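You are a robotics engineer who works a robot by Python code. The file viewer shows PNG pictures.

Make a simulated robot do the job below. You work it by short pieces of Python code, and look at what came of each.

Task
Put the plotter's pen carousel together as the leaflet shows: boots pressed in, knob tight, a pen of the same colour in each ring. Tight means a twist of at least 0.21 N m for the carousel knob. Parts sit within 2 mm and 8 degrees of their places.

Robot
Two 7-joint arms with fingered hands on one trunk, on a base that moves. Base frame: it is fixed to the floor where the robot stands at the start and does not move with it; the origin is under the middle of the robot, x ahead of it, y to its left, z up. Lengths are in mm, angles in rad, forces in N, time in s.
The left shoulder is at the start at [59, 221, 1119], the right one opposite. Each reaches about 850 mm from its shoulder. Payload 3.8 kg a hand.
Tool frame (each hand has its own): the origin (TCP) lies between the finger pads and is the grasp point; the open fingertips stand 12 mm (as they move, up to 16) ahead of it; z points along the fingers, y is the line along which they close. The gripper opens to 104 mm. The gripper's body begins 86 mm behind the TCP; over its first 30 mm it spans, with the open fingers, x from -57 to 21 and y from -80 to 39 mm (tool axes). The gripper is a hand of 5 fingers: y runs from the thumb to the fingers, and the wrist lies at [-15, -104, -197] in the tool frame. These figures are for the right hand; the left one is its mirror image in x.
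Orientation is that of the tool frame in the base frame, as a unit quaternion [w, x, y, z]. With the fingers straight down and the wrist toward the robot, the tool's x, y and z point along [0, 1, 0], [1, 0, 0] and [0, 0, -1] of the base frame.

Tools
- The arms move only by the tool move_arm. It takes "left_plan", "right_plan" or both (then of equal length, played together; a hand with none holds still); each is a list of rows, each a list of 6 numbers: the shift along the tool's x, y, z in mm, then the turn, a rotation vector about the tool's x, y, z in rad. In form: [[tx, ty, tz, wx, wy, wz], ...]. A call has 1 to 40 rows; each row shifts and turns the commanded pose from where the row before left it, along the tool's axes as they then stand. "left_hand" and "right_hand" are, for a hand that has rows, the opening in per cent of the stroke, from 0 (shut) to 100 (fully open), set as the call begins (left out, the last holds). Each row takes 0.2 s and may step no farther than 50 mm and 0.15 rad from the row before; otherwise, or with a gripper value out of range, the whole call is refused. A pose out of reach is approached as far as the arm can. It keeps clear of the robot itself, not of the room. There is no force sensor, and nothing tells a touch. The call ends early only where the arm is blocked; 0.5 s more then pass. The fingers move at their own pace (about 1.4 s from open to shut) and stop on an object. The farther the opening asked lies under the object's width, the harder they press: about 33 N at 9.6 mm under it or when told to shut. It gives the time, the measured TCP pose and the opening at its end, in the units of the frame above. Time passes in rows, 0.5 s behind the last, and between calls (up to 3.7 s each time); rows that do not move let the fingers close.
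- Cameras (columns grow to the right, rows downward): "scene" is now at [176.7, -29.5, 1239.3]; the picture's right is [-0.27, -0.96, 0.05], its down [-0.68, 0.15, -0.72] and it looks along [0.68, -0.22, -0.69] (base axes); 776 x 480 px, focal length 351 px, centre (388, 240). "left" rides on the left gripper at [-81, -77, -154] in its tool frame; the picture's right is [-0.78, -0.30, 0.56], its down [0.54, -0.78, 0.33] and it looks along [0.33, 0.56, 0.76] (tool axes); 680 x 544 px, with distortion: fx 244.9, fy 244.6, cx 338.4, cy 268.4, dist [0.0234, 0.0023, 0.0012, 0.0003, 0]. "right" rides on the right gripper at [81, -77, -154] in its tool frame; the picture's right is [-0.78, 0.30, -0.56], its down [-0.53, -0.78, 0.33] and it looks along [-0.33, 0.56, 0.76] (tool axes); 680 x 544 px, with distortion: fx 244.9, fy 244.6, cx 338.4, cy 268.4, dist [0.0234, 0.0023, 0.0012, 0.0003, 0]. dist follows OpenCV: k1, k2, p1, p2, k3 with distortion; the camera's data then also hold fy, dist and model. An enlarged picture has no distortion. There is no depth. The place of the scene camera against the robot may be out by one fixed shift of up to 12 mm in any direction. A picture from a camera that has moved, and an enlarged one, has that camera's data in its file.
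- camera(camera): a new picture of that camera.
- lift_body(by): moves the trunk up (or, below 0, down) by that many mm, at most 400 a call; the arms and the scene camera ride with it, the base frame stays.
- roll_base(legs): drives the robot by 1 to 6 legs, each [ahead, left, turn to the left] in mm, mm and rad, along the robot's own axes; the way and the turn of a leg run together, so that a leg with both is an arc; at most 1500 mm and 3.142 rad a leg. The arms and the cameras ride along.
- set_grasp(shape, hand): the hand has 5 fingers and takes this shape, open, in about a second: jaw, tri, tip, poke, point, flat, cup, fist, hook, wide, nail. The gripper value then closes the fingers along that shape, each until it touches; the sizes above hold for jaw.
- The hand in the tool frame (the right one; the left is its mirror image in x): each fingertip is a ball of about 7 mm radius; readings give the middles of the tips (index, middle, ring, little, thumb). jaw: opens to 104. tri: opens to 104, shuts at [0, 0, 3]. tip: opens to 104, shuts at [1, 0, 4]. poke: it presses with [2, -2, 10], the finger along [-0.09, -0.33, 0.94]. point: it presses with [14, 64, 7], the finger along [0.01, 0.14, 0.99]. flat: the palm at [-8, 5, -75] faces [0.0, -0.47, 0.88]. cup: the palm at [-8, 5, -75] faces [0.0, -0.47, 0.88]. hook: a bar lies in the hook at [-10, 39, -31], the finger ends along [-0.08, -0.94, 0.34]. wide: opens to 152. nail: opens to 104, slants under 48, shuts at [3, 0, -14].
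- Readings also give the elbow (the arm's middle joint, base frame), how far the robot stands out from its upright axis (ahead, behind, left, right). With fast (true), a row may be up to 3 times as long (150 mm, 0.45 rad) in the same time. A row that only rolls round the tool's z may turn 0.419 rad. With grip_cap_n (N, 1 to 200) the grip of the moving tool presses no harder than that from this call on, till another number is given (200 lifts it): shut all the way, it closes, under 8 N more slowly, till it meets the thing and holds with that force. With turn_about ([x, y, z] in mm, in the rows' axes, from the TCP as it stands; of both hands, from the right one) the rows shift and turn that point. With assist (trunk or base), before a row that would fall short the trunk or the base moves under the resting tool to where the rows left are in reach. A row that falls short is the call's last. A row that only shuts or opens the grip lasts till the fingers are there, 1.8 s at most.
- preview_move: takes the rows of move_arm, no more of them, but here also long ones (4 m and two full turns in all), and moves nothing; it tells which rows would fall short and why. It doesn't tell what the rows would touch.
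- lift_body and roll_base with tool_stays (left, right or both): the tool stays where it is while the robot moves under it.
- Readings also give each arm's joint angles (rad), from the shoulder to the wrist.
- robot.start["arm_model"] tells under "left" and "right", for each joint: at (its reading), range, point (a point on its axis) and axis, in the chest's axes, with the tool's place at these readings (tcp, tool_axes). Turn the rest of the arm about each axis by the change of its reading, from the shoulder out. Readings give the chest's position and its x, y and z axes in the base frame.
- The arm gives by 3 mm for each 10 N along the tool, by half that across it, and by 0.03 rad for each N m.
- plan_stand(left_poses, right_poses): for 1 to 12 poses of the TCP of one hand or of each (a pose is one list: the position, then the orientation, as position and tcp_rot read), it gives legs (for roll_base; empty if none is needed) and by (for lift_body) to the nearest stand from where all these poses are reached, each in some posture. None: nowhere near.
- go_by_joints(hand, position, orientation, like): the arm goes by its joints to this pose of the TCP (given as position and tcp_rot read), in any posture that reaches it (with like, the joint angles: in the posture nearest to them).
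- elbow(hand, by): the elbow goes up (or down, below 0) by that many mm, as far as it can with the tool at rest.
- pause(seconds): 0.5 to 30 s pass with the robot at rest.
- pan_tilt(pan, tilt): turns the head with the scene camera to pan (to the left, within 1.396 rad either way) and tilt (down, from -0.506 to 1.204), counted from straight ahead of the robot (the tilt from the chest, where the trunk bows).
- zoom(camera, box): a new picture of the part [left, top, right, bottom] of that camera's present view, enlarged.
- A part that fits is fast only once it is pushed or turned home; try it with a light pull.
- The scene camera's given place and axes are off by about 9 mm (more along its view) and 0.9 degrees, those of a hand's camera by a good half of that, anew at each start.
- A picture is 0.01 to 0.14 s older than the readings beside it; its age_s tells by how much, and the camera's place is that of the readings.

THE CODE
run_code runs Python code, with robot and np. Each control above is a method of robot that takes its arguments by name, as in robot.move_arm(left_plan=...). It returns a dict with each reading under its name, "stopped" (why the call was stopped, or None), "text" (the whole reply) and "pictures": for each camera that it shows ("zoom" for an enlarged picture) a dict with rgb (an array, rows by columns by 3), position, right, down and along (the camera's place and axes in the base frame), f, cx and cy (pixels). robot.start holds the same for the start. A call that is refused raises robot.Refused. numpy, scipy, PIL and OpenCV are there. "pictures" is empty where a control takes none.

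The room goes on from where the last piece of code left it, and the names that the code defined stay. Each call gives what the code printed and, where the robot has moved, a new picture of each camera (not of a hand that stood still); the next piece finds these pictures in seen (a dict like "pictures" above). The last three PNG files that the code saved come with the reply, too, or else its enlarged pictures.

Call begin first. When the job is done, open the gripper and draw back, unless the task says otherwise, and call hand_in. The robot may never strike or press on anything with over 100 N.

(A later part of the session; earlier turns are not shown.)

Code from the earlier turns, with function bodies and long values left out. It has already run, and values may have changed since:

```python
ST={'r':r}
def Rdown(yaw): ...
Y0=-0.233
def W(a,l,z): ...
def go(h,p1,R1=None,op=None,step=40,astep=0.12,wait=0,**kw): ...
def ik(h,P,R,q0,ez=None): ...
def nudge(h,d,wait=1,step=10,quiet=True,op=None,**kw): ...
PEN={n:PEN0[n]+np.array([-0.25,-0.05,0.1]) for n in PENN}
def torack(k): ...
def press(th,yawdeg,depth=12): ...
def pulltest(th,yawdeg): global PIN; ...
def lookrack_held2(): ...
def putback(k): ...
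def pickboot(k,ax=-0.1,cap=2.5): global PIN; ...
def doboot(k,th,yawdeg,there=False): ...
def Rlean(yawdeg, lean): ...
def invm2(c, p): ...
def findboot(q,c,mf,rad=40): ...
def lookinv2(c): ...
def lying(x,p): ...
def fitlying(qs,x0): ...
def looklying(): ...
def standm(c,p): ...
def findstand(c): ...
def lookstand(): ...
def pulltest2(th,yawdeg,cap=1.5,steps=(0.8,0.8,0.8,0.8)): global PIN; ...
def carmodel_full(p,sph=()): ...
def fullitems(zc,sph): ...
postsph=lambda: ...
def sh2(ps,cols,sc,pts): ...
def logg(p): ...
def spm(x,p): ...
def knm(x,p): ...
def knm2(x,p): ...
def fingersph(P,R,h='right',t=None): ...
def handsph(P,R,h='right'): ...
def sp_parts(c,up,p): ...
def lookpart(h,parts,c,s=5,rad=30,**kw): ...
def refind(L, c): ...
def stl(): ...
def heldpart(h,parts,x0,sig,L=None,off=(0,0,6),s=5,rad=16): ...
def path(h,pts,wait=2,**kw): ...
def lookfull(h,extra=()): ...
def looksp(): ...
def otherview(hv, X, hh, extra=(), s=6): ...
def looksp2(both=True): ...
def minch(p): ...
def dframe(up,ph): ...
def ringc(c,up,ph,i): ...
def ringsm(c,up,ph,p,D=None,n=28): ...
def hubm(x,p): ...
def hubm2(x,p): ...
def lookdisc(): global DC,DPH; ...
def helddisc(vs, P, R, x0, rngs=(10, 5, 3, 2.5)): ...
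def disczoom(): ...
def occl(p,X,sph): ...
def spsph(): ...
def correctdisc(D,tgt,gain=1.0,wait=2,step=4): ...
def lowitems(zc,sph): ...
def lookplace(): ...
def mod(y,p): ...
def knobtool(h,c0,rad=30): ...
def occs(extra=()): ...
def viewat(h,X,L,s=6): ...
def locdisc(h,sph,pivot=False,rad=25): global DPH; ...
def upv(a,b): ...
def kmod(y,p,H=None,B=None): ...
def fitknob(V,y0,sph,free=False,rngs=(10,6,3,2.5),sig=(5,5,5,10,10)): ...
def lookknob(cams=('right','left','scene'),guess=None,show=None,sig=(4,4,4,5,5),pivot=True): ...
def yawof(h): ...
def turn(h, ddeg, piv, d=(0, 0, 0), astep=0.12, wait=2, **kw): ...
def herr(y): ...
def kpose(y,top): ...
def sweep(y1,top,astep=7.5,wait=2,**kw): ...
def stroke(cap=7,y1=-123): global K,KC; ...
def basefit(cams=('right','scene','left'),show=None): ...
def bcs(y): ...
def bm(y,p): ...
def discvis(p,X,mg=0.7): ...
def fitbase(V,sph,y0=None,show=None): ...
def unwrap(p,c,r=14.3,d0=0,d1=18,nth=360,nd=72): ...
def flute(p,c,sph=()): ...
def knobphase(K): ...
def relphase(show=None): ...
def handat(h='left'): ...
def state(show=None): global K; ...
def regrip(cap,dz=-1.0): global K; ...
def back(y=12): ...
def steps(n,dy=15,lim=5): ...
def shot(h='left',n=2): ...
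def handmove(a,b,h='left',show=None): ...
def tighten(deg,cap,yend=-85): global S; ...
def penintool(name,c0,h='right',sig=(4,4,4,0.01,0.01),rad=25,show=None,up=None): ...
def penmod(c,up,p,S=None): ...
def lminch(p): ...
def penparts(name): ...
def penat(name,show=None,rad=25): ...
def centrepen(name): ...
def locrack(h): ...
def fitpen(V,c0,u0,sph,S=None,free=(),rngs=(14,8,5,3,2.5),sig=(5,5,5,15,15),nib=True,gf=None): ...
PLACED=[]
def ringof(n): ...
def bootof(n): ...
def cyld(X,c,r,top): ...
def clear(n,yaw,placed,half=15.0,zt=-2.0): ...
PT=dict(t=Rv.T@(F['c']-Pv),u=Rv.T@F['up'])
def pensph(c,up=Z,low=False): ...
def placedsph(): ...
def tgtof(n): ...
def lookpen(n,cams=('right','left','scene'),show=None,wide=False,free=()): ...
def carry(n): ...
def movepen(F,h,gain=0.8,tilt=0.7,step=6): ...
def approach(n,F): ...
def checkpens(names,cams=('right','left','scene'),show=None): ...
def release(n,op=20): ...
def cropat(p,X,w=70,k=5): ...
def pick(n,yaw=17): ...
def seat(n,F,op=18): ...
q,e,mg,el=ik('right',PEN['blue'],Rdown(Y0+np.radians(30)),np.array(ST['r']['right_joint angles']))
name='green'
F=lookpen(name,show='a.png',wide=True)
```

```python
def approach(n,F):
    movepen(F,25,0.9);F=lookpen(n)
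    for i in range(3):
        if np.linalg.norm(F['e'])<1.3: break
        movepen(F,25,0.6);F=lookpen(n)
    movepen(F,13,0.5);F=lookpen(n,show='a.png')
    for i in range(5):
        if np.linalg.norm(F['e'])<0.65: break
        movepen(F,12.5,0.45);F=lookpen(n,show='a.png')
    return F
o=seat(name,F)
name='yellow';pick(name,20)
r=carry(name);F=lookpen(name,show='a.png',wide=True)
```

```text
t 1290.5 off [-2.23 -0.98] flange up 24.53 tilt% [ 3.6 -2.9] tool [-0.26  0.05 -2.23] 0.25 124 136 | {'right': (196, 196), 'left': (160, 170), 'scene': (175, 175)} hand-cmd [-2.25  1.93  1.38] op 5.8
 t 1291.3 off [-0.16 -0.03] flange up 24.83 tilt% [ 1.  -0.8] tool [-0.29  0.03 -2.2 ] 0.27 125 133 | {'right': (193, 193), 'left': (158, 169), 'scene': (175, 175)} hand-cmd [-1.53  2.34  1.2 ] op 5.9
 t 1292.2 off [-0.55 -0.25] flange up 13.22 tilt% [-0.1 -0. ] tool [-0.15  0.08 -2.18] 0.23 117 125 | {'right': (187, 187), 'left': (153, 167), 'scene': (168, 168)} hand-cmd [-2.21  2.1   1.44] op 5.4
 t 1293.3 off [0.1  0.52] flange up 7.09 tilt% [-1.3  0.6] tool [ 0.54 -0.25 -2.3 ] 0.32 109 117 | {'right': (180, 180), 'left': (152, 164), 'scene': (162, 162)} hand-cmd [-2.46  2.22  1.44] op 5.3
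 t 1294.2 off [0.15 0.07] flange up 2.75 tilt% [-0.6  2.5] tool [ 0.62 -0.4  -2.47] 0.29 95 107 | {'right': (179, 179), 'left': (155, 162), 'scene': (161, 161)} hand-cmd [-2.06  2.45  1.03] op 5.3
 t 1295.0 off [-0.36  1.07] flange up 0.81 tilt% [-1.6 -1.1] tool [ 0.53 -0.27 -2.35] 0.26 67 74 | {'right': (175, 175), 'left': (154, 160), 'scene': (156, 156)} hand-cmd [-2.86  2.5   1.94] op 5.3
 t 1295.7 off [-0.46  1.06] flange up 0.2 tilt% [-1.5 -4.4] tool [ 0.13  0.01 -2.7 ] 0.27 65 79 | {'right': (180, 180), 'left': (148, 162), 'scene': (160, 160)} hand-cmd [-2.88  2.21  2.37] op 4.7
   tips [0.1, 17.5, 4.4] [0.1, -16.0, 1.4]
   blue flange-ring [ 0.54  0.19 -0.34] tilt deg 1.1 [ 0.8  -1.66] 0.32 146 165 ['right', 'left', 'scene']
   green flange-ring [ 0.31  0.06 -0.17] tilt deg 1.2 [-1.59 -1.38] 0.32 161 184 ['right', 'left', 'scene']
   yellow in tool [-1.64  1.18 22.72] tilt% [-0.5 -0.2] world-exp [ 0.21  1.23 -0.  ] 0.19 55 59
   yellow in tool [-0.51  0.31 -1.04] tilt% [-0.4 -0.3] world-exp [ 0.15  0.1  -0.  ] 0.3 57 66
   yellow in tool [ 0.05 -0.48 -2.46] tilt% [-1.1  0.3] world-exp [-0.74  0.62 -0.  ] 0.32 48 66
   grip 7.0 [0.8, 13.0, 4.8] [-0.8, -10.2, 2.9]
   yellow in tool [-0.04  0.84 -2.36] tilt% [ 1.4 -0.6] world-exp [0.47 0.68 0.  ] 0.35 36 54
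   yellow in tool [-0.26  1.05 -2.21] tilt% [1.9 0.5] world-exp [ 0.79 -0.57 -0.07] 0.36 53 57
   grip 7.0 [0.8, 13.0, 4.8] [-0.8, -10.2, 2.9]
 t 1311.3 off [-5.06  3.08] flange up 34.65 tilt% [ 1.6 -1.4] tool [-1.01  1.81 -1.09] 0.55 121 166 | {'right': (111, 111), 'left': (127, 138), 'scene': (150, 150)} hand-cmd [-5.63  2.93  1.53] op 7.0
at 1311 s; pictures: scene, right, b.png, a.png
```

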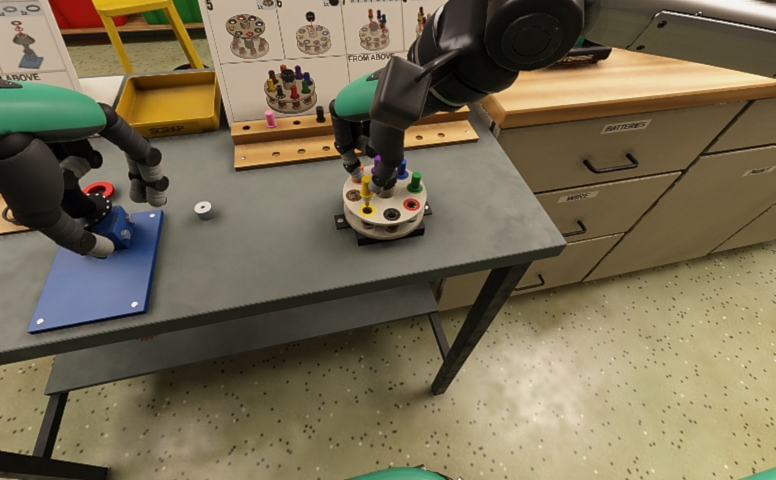

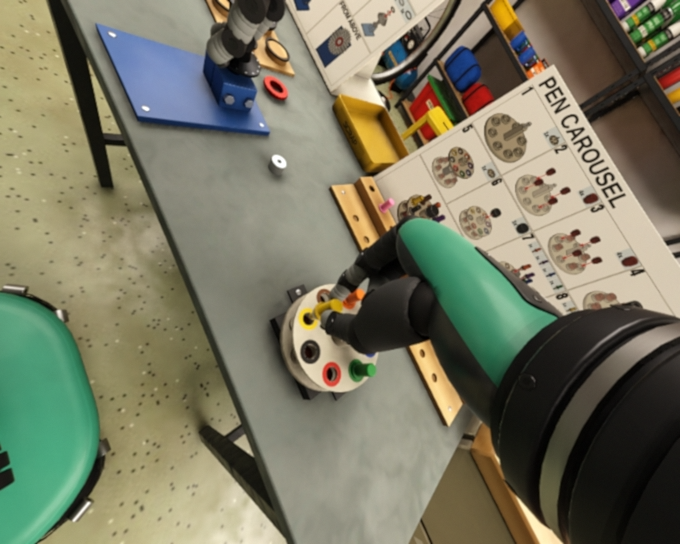

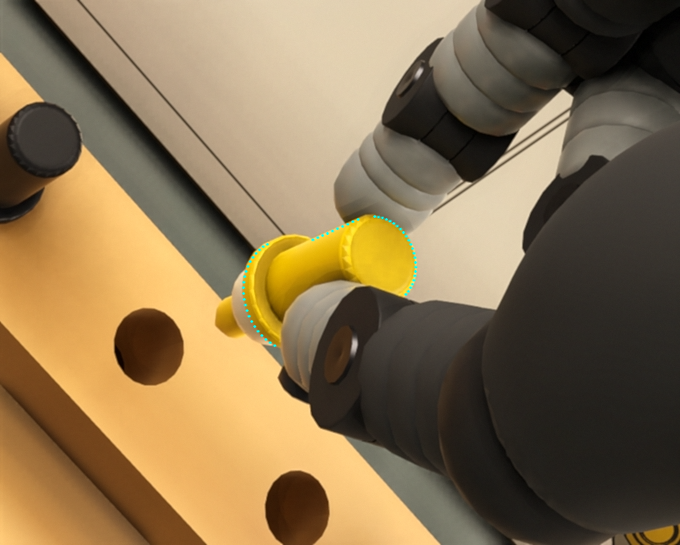

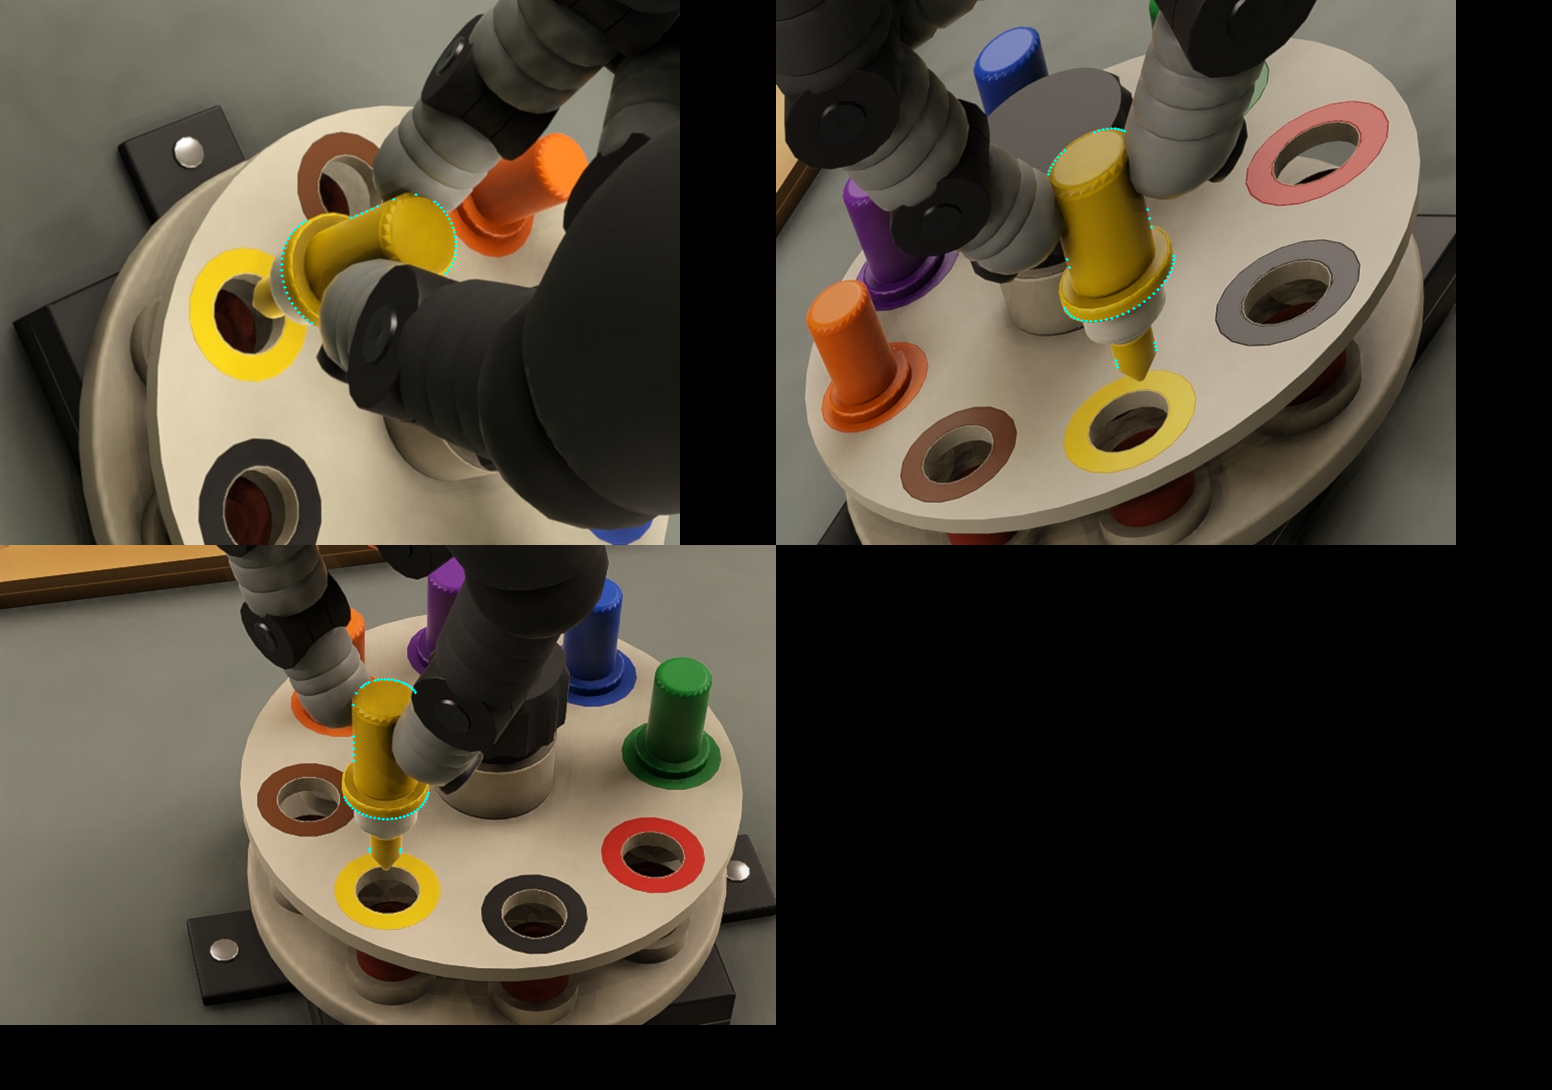

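```python
o=seat(name,F)
for zt in(-2,-0.3):
    for half in(12,14,15.5):
        print(zt,half,[(y,round(clear('brown',y,PLACED,half,zt),1)) for y in(-9,-6,-3,0,3,6)])
```

```text
t 1312.3 off [2.34 0.43] flange up 23.35 tilt% [ 0.7 -0.2] tool [-1.02  1.92 -1.  ] 0.34 124 147 | {'right': (113, 113), 'left': (116, 129), 'scene': (143, 143)} hand-cmd [-2.8   3.09 -0.05] op 7.0
 t 1313.0 off [0.68 0.26] flange up 25.89 tilt% [ 0.4 -0.6] tool [-1.08  1.82 -0.98] 0.38 127 149 | {'right': (112, 113), 'left': (121, 130), 'scene': (145, 145)} hand-cmd [-3.06  3.2   0.87] op 7.0
 t 1314.1 off [1.23 0.14] flange up 12.27 tilt% [0.6 0.1] tool [-1.09  1.94 -0.96] 0.34 122 139 | {'right': (107, 107), 'left': (103, 111), 'scene': (134, 134)} hand-cmd [-2.24  3.36  0.16] op 7.0
 t 1314.8 off [ 0.28 -0.35] flange up 13.43 tilt% [0.7 0.2] tool [-1.08  1.94 -0.95] 0.37 124 139 | {'right': (112, 112), 'left': (107, 115), 'scene': (136, 136)} hand-cmd [-2.58  2.97  1.09] op 7.0
 t 1316.0 off [-0.16 -0.01] flange up 6.96 tilt% [-0.4  1.1] tool [-0.84  1.76 -1.24] 0.42 127 157 | {'right': (92, 95), 'left': (91, 99), 'scene': (125, 125)} hand-cmd [-3.    3.26  0.78] op 7.0
 t 1316.9 off [0.24 0.03] flange up 3.19 tilt% [-1.9  0.5] tool [-0.55  1.27 -1.79] 0.45 134 163 | {'right': (91, 91), 'left': (88, 95), 'scene': (119, 119)} hand-cmd [-2.55  3.07  0.43] op 7.0
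 t 1317.8 off [0.09 0.  ] flange up -0.31 tilt% [ 1.6 -0.5] tool [-1.02  1.76 -1.29] 0.32 122 139 | {'right': (87, 88), 'left': (80, 88), 'scene': (113, 113)} hand-cmd [-2.14  2.93  0.6 ] op 7.0
 t 1318.5 off [ 0.01 -0.23] flange up -0.33 tilt% [ 0.9 -1. ] tool [-0.82  1.83 -1.76] 0.3 125 138 | {'right': (82, 83), 'left': (78, 82), 'scene': (110, 110)} hand-cmd [-2.34  2.34  0.72] op 7.0
   tips [-0.5, 16.3, 4.4] [-0.2, -16.3, 2.6]
   green flange-ring [ 0.31  0.   -0.46] tilt deg 1.0 [-0.45 -1.75] 0.22 134 139 ['right', 'left', 'scene']
   yellow flange-ring [-0.2  -0.59 -0.61] tilt deg 0.5 [ 0.51 -0.64] 0.29 160 182 ['right', 'left', 'scene']
-2 12 [(-9, np.float64(-1.1)), (-6, np.float64(-0.5)), (-3, np.float64(0.2)), (0, np.float64(-0.3)), (3, np.float64(-1.0)), (6, np.float64(-1.6))]
-2 14 [(-9, np.float64(-2.4)), (-6, np.float64(-1.7)), (-3, np.float64(-0.9)), (0, np.float64(-1.1)), (3, np.float64(-1.9)), (6, np.float64(-2.6))]
-2 15.5 [(-9, np.float64(-3.2)), (-6, np.float64(-2.5)), (-3, np.float64(-1.6)), (0, np.float64(-1.7)), (3, np.float64(-2.5)), (6, np.float64(-3.3))]
-0.3 12 [(-9, np.float64(-0.2)), (-6, np.float64(0.4)), (-3, np.float64(1.0)), (0, np.float64(0.7)), (3, np.float64(0.1)), (6, np.float64(-0.5))]
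-0.3 14 [(-9, np.float64(-1.3)), (-6, np.float64(-0.7)), (-3, np.float64(0.0)), (0, np.float64(-0.1)), (3, np.float64(-0.8)), (6, np.float64(-1.4))]
-0.3 15.5 [(-9, np.float64(-2.0)), (-6, np.float64(-1.3)), (-3, np.float64(-0.6)), (0, np.float64(-0.8)), (3, np.float64(-1.6)), (6, np.float64(-2.4))]
at 1322 s; pictures: scene, right, a.png
```

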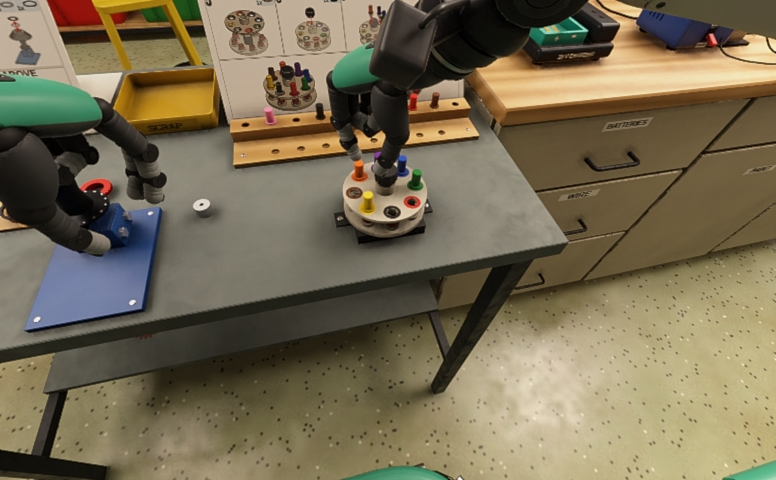

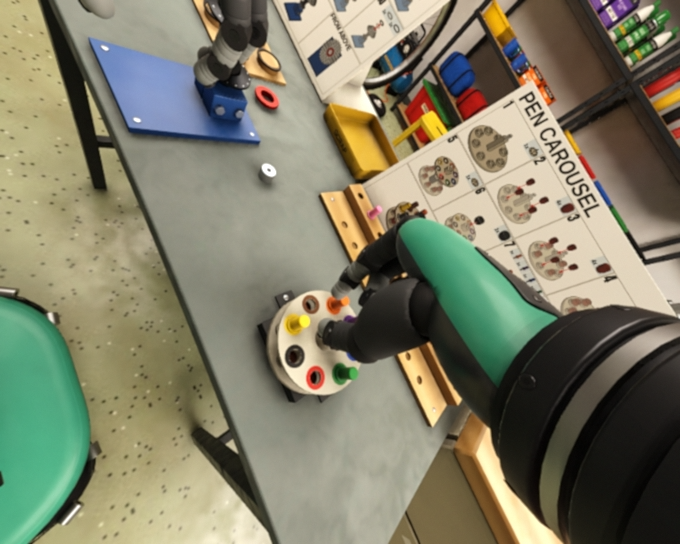

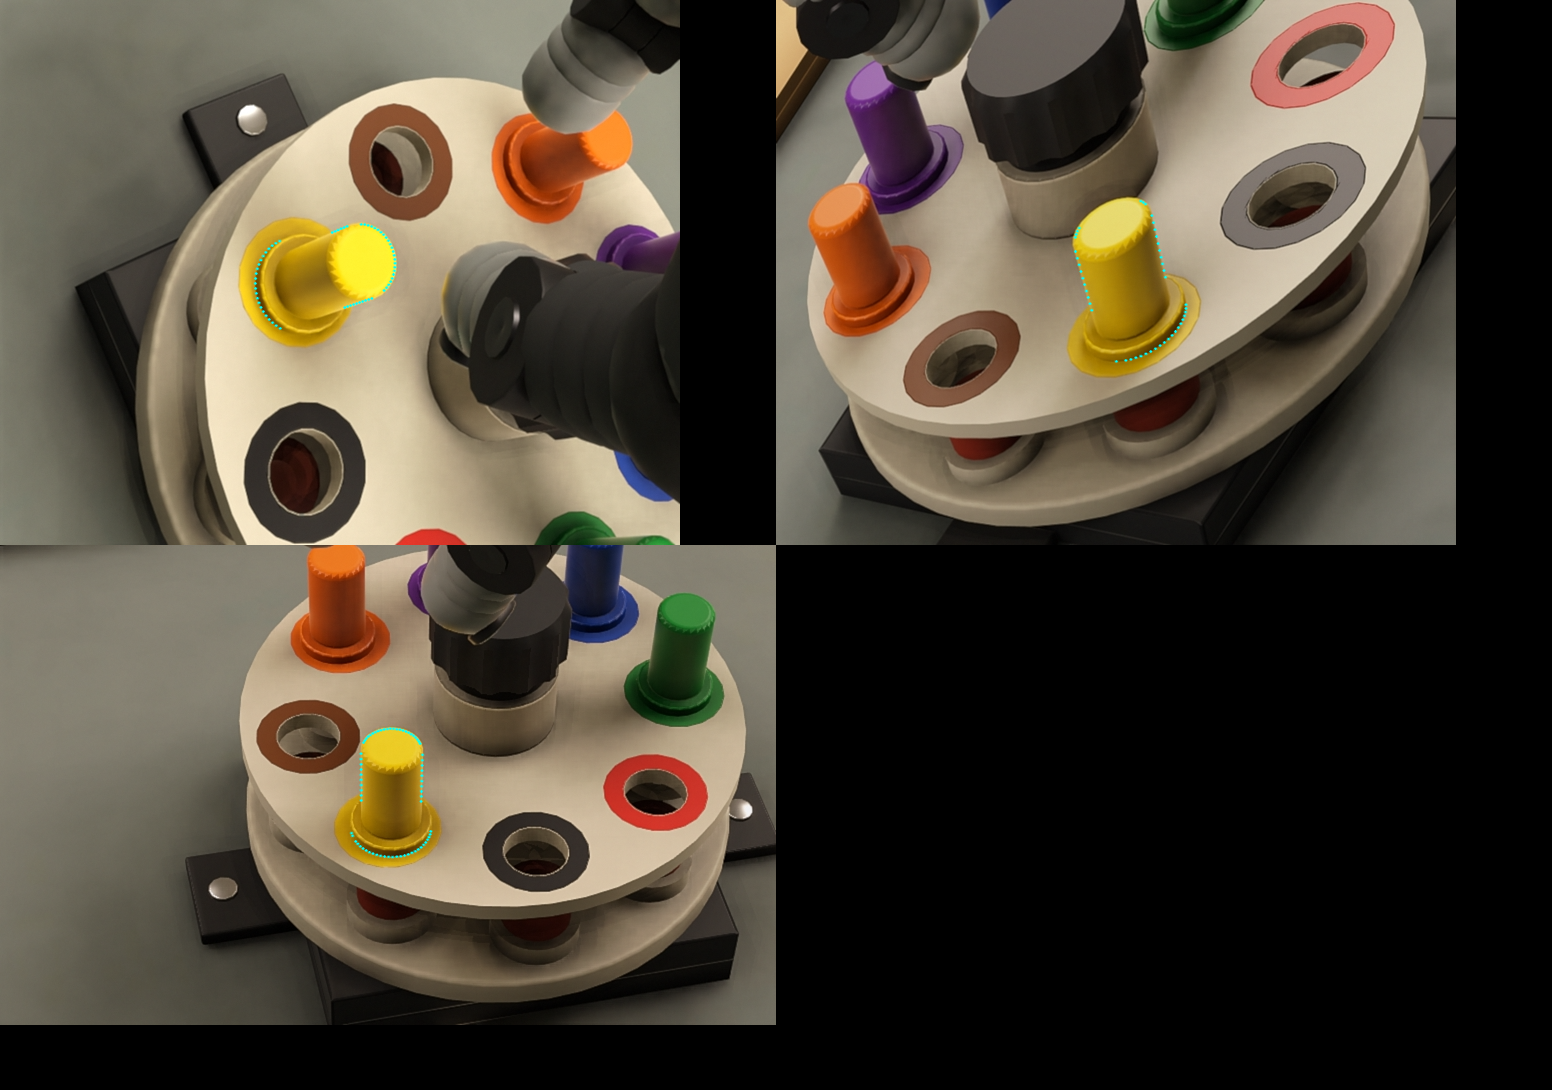

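```python
PG=np.array([-0.1,0.0,-1.0])
name='brown';pick(name,20)
r=carry(name);F=lookpen(name,show='a.png',wide=True)
F=approach(name,F)
```

```text
brown in tool [-3.04  0.5  23.26] tilt% [-0.6 -0.1] world-exp [-0.35  0.96 -0.  ] 0.17 63 64
   brown in tool [-0.99  2.99 -0.65] tilt% [-0.1 -0.6] world-exp [ 0.1  -0.14  0.  ] 0.15 64 68
   brown in tool [ 0.01 -0.6  -1.23] tilt% [-0.1 -0.6] world-exp [ 0.15 -0.28  0.  ] 0.13 62 66
   grip 3.6 [1.3, 9.8, 4.6] [0.0, -12.8, 4.0]
   brown in tool [ 0.29 -0.97 -1.01] tilt% [-0.2 -0.3] world-exp [-0.39 -0.27  0.  ] 0.17 42 43
   brown in tool [ 0.38 -0.99 -1.01] tilt% [0.7 0.2] world-exp [-0.41  0.51  0.04] 0.19 41 44
   grip 3.4 [1.3, 9.8, 4.6] [0.0, -12.8, 4.0]
 t 1335.4 off [-2.84  4.04] flange up 33.48 tilt% [ 2.5 -1. ] tool [ 0.76 -0.78 -0.98] 0.37 107 130 | {'right': (111, 111), 'left': (113, 132), 'scene': (155, 155)} hand-cmd [-2.43  3.43  0.51] op 5.1
 t 1336.3 off [-0.13 -0.67] flange up 25.54 tilt% [ 0.6 -0.5] tool [ 0.66 -0.75 -0.88] 0.28 100 119 | {'right': (118, 119), 'left': (112, 131), 'scene': (152, 152)} hand-cmd [-2.32  2.39  1.13] op 5.1
 t 1337.5 off [ 0.44 -1.32] flange up 12.11 tilt% [-2.3  0. ] tool [ 0.35 -0.87 -0.61] 0.31 85 101 | {'right': (109, 112), 'left': (106, 126), 'scene': (141, 141)} hand-cmd [-2.53  1.85  0.52] op 3.7
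 t 1338.1 off [ 0.28 -0.63] flange up 12.63 tilt% [-1.  -0.3] tool [ 0.36 -0.86 -0.64] 0.24 89 104 | {'right': (111, 113), 'left': (115, 126), 'scene': (141, 141)} hand-cmd [-2.55  1.82  0.61] op 3.4
 t 1338.8 off [ 0.34 -0.75] flange up 12.56 tilt% [-1.  -0.4] tool [ 0.35 -0.86 -0.62] 0.23 89 105 | {'right': (111, 113), 'left': (111, 127), 'scene': (142, 142)} hand-cmd [-2.36  1.39  0.69] op 3.4
 t 1339.5 off [0.32 0.7 ] flange up 13.06 tilt% [-1.2 -0.6] tool [ 0.23 -0.79 -0.45] 0.24 89 103 | {'right': (109, 111), 'left': (111, 126), 'scene': (146, 146)} hand-cmd [-2.38  2.58  1.42] op 3.4
 t 1340.2 off [0.05 0.43] flange up 12.07 tilt% [ 0.5 -0.5] tool [ 0.19 -0.72 -0.35] 0.24 91 104 | {'right': (111, 113), 'left': (107, 126), 'scene': (145, 145)} hand-cmd [-2.31  2.58  1.08] op 3.4
at 1340 s; pictures: scene, right, b.png, a.png
```

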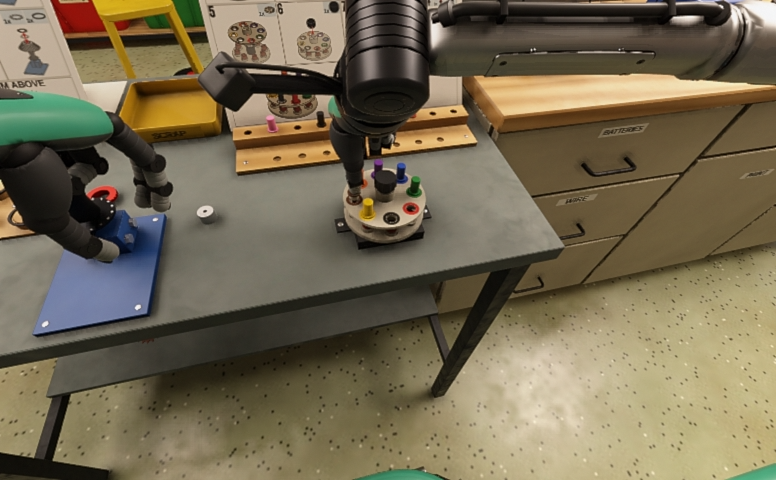

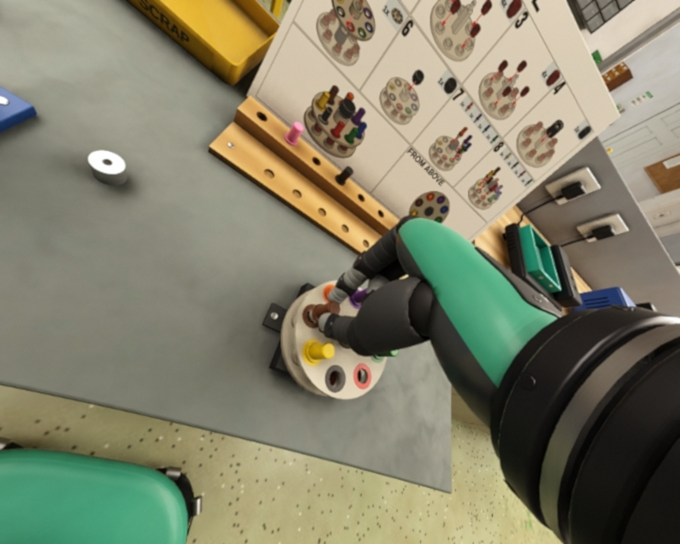

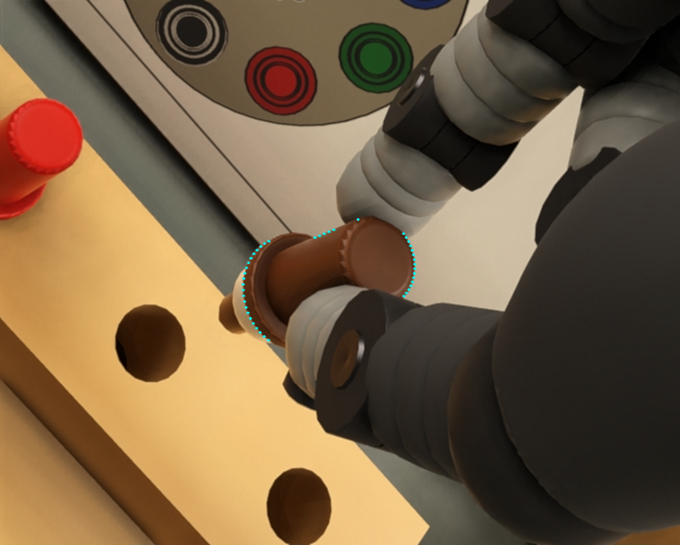

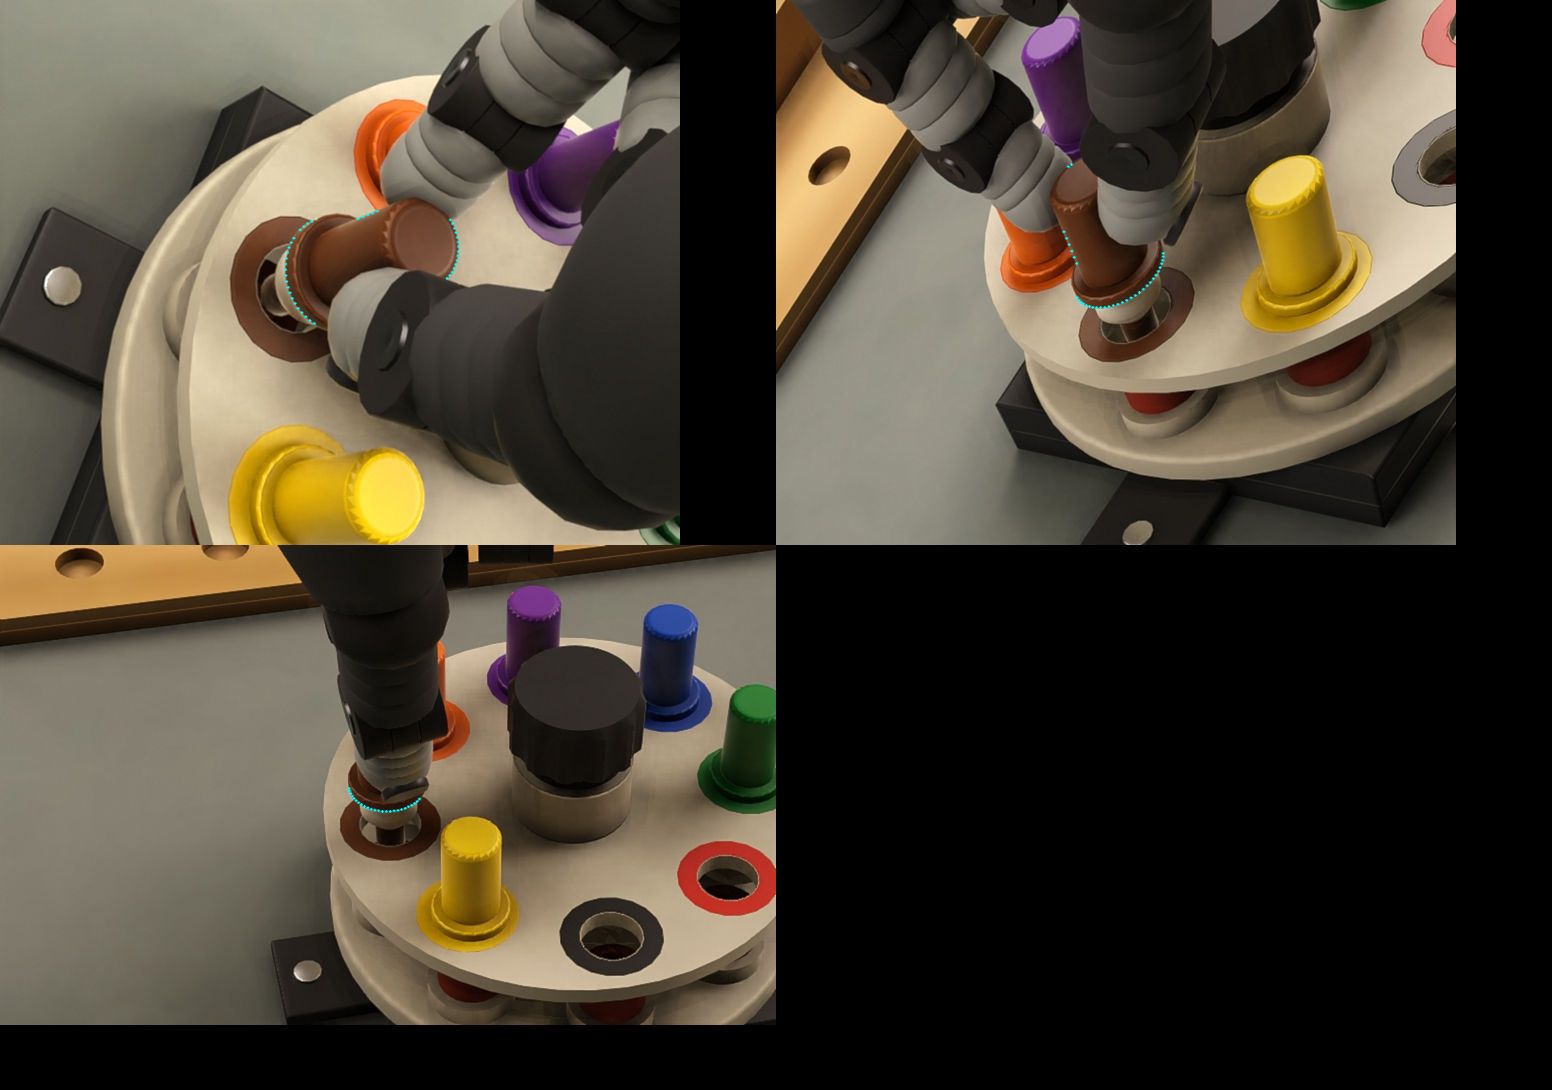

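```python
def seat2(n,F,op=14):
    for h in(7,3.5,1.3):
        t0=PT['t'][2];movepen(F,h,0.45,0,3);F=lookpen(n,show='b.png')
        assert np.abs(F['y'][3:5]).max()<9 and PT['t'][2]>t0-1.0 and F['h']<h+1.8,'pen caught'
    release(n,op);return checkpens(PLACED,show='a.png')
o=seat2(name,F)
```

```text
t 1341.1 off [-0.14 -0.39] flange up 6.8 tilt% [-0.1 -1. ] tool [ 0.51 -0.94 -0.84] 0.37 89 108 | {'right': (98, 100), 'left': (110, 127), 'scene': (138, 138)} hand-cmd [-2.52  1.43  0.39] op 3.4
 t 1342.0 off [-0.39 -0.05] flange up 4.02 tilt% [0.4 1.8] tool [ 0.53 -0.89 -0.72] 0.32 95 104 | {'right': (91, 93), 'left': (109, 127), 'scene': (134, 134)} hand-cmd [-2.69  2.49  1.03] op 3.4
 t 1342.7 off [ 1.04 -3.26] flange up 0.93 tilt% [-5.   9.5] tool [ 0.51 -0.89 -0.24] 0.47 43 59 | {'right': (85, 86), 'left': (114, 126), 'scene': (129, 129)} hand-cmd [-3.16  1.72  1.15] op 3.4
Traceback (most recent call last):
  File "code163", line 6, in <module>
    o=seat2(name,F)
  File "code163", line 4, in seat2
    assert np.abs(F['y'][3:5]).max()<9 and PT['t'][2]>t0-1.0 and F['h']<h+1.8,'pen caught'
           ^^^^^^^^^^^^^^^^^^^^^^^^^^^^^^^^^^^^^^^^^^^^^^^^^^^^^^^^^^^^^^^^^^
AssertionError: pen caught
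at 1343 s; pictures: scene, right, b.png
```

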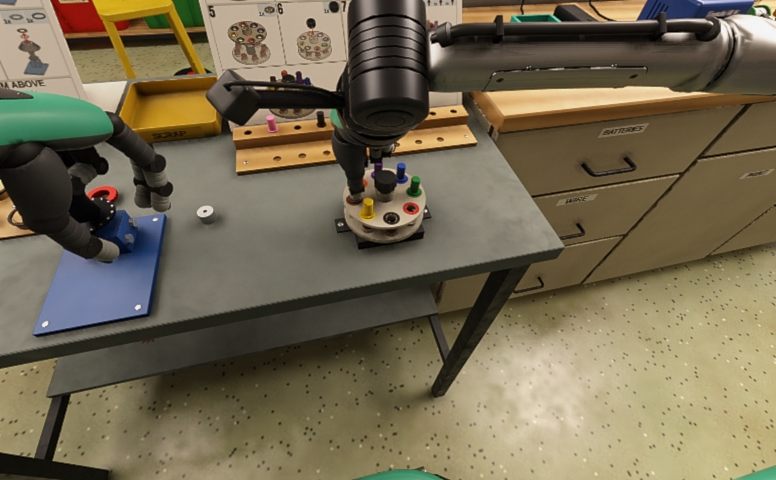

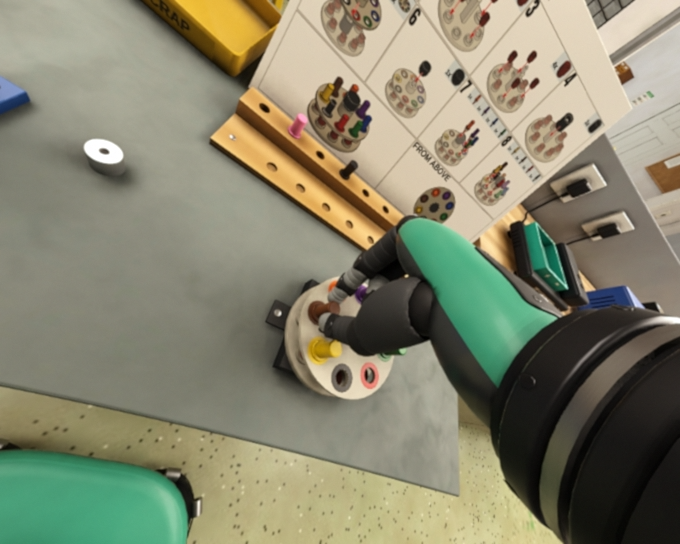

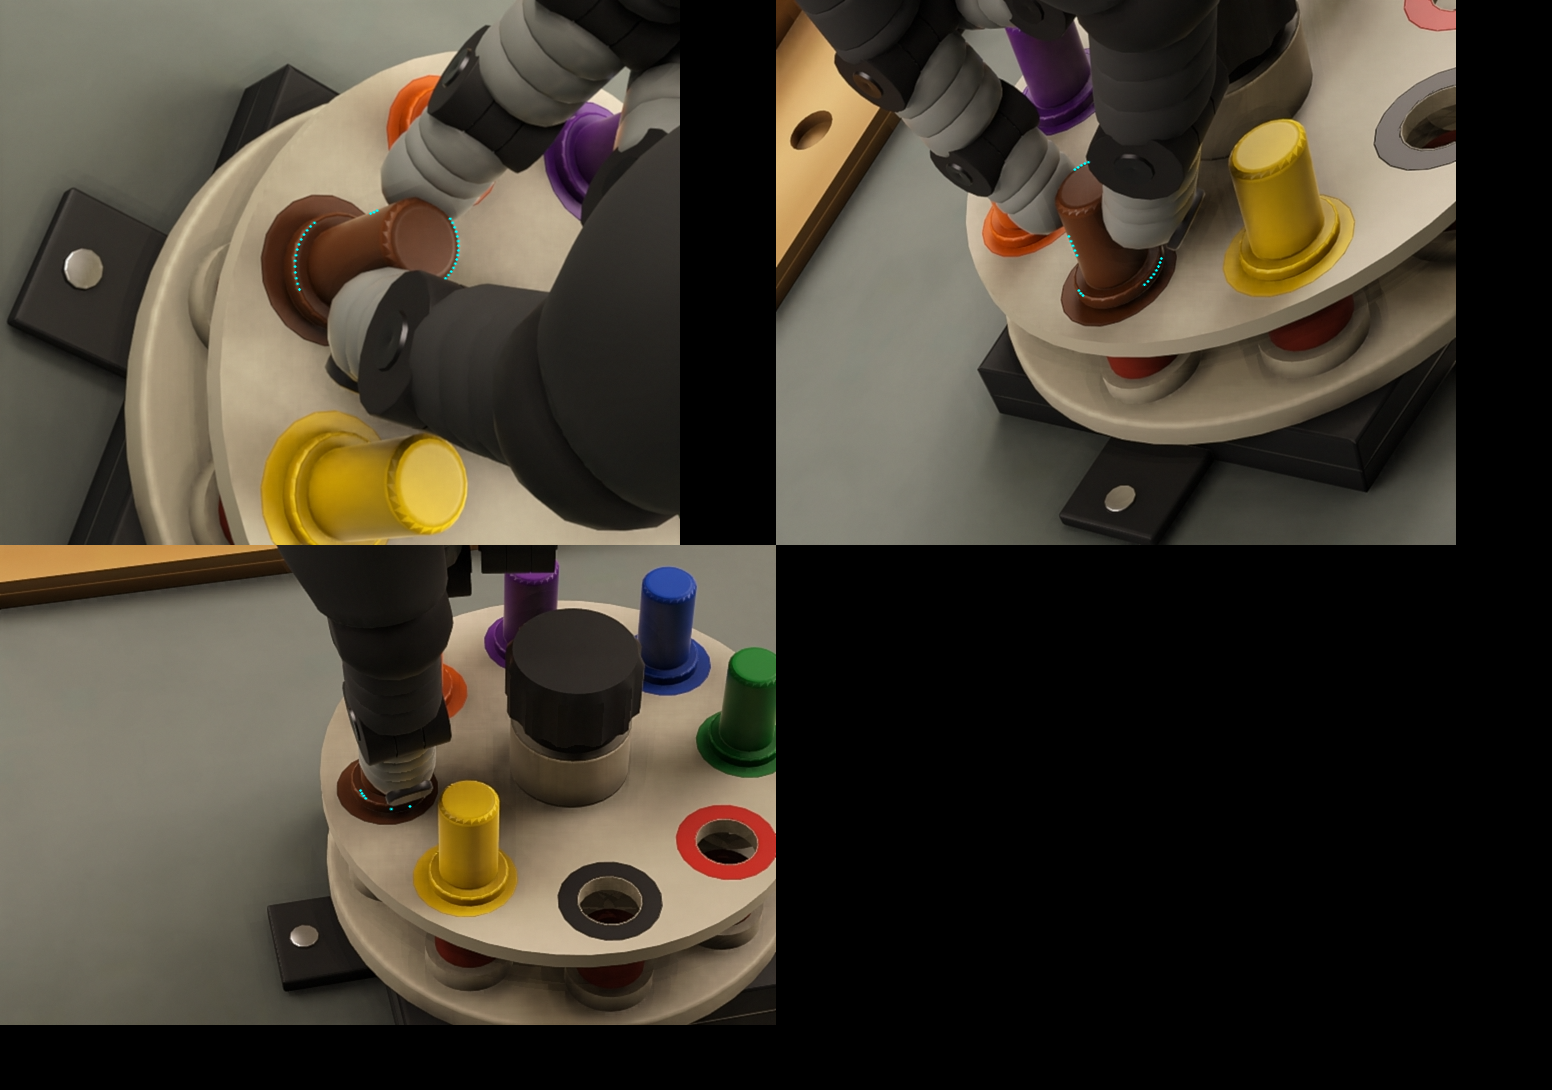

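```python
release(name,14);o=checkpens(PLACED,show='a.png')
```

```text
tips [0.7, 14.2, 3.7] [0.0, -14.6, 3.2]
   orange flange-ring [ 0.18  0.72 -0.49] tilt deg 1.4 [ 1.36 -2.13] 0.29 162 185 ['right', 'left', 'scene']
   purple flange-ring [ 0.06  0.56 -0.69] tilt deg 1.2 [ 1.33 -1.51] 0.41 135 150 ['right', 'left', 'scene']
   blue flange-ring [ 0.22  0.26 -0.31] tilt deg 1.5 [ 2.15 -1.51] 0.27 71 73 ['right', 'left', 'scene']
   green flange-ring [ 0.22  0.07 -0.2 ] tilt deg 0.9 [-0.27 -1.49] 0.29 107 124 ['right', 'left', 'scene']
   yellow flange-ring [-0.12 -0.52 -0.72] tilt deg 1.2 [ 0.06 -2.01] 0.34 149 176 ['right', 'left', 'scene']
   brown flange-ring [-0.73 -0.1  -0.41] tilt deg 1.3 [ 1.   -1.96] 0.32 159 184 ['right', 'left', 'scene']
at 1346 s; pictures: scene, right, a.png
```

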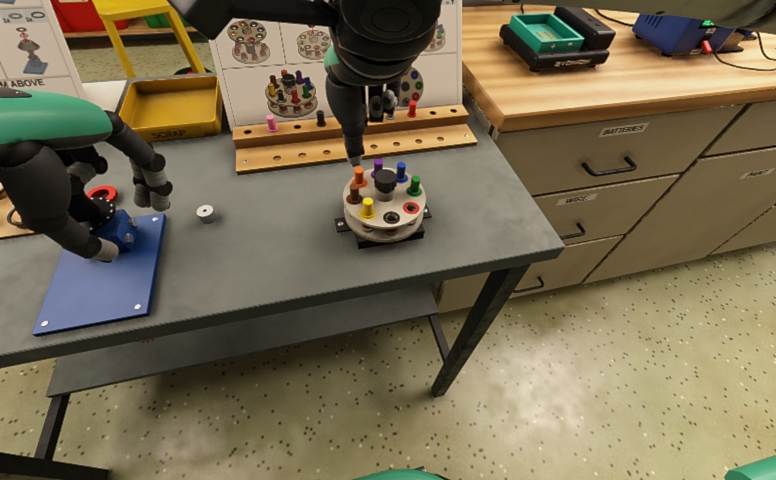

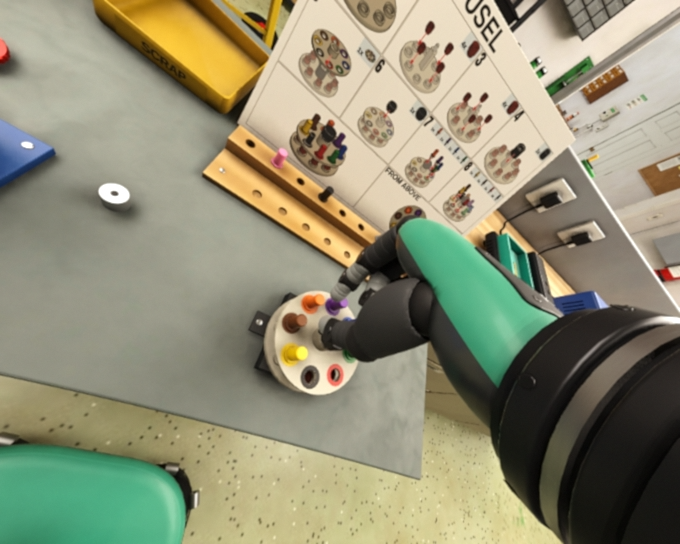

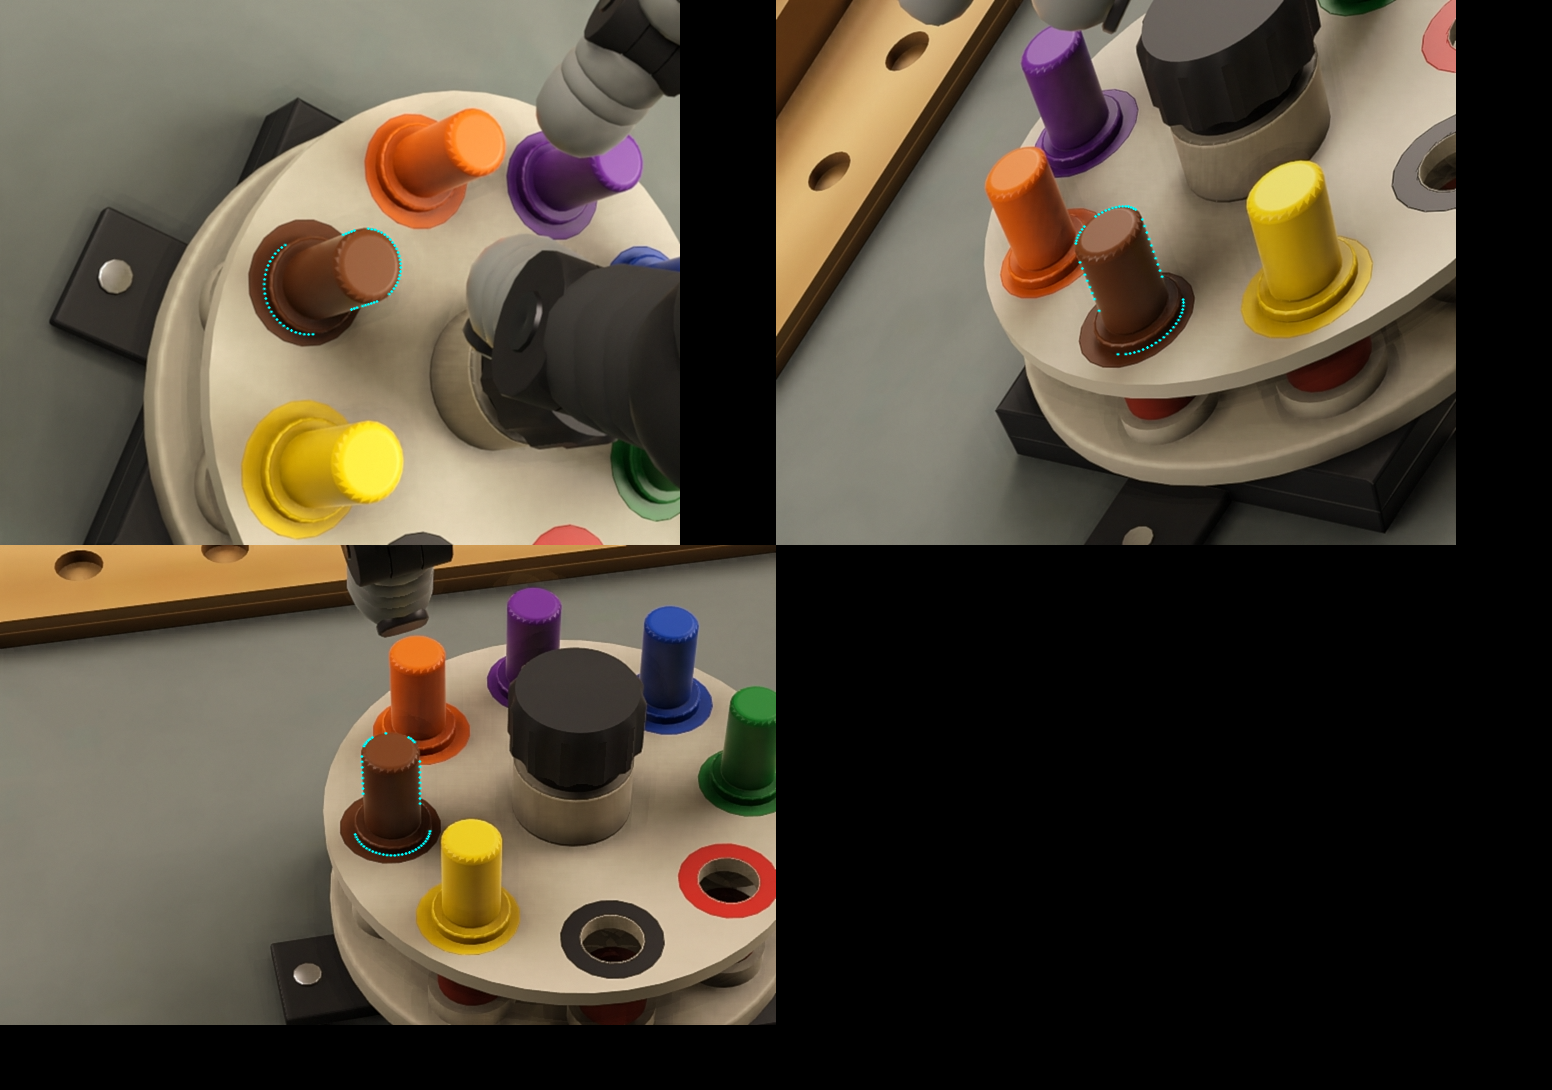

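```python
PG=np.array([-0.1,0.0,-1.8])
name='red';pick(name,30)
r=carry(name);F=lookpen(name,show='a.png',wide=True)
F=approach(name,F)
```

```text
red in tool [-2.75  2.88 19.71] tilt% [-0.4  0.1] world-exp [-0.63  0.52 -0.  ] 0.15 74 74
   red in tool [-1.   -0.94  1.87] tilt% [-0.4 -0.2] world-exp [ 0.57  0.06 -0.  ] 0.14 64 67
   red in tool [-0.51  0.2  -0.57] tilt% [ 0.4 -0.7] world-exp [ 0.56  0.03 -0.  ] 0.13 66 68
   red in tool [ 1.35 -0.02 -4.03] tilt% [-0.8  0.1] world-exp [-0.41  0.14  0.  ] 0.18 70 70
   red in tool [-0.31  0.53 -1.94] tilt% [-0.6 -0.1] world-exp [ 0.17 -0.14 -0.  ] 0.16 67 68
   grip 6.4 [0.9, 10.6, 4.0] [-0.5, -12.4, 3.0]
   red in tool [ 0.   -0.76 -1.48] tilt% [-1.4  0.6] world-exp [-1.36 -0.4   0.  ] 0.24 45 47
   red in tool [ 0.41 -1.06 -1.6 ] tilt% [-0.2  1.9] world-exp [-0.35  0.36 -0.13] 0.24 40 48
   grip 6.3 [0.9, 10.6, 4.0] [-0.2, -12.9, 3.0]
 t 1361.0 off [-2.84  2.69] flange up 32.7 tilt% [1.8 0.4] tool [-0.12 -0.51 -0.72] 0.26 122 142 | {'right': (99, 99), 'left': (121, 138), 'scene': (129, 129)} hand-cmd [-2.74  2.23 -0.02] op 6.3
 t 1362.1 off [-0.49 -0.52] flange up 25.12 tilt% [ 0.2 -0.1] tool [-0.06 -0.66 -0.82] 0.24 143 154 | {'right': (80, 81), 'left': (118, 134), 'scene': (123, 123)} hand-cmd [-3.03  1.57 -0.  ] op 6.2
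 t 1363.3 off [-0.16 -1.14] flange up 13.85 tilt% [0.8 2.4] tool [ 0.02 -0.53 -0.99] 0.17 126 136 | {'right': (65, 67), 'left': (113, 128), 'scene': (119, 119)} hand-cmd [-2.66  1.29  0.68] op 7.3
 t 1364.1 off [-0.52 -1.02] flange up 12.4 tilt% [0.4 2.4] tool [-0.11 -0.45 -1.05] 0.25 129 135 | {'right': (74, 74), 'left': (115, 128), 'scene': (118, 118)} hand-cmd [-3.19  1.41  0.51] op 7.8
 t 1364.8 off [ 0.16 -0.13] flange up 12.81 tilt% [0.  0.4] tool [-0.08 -0.52 -1.11] 0.23 130 137 | {'right': (76, 76), 'left': (112, 126), 'scene': (120, 120)} hand-cmd [-2.73  1.78  0.75] op 7.8
at 1365 s; pictures: scene, right, b.png, a.png
```

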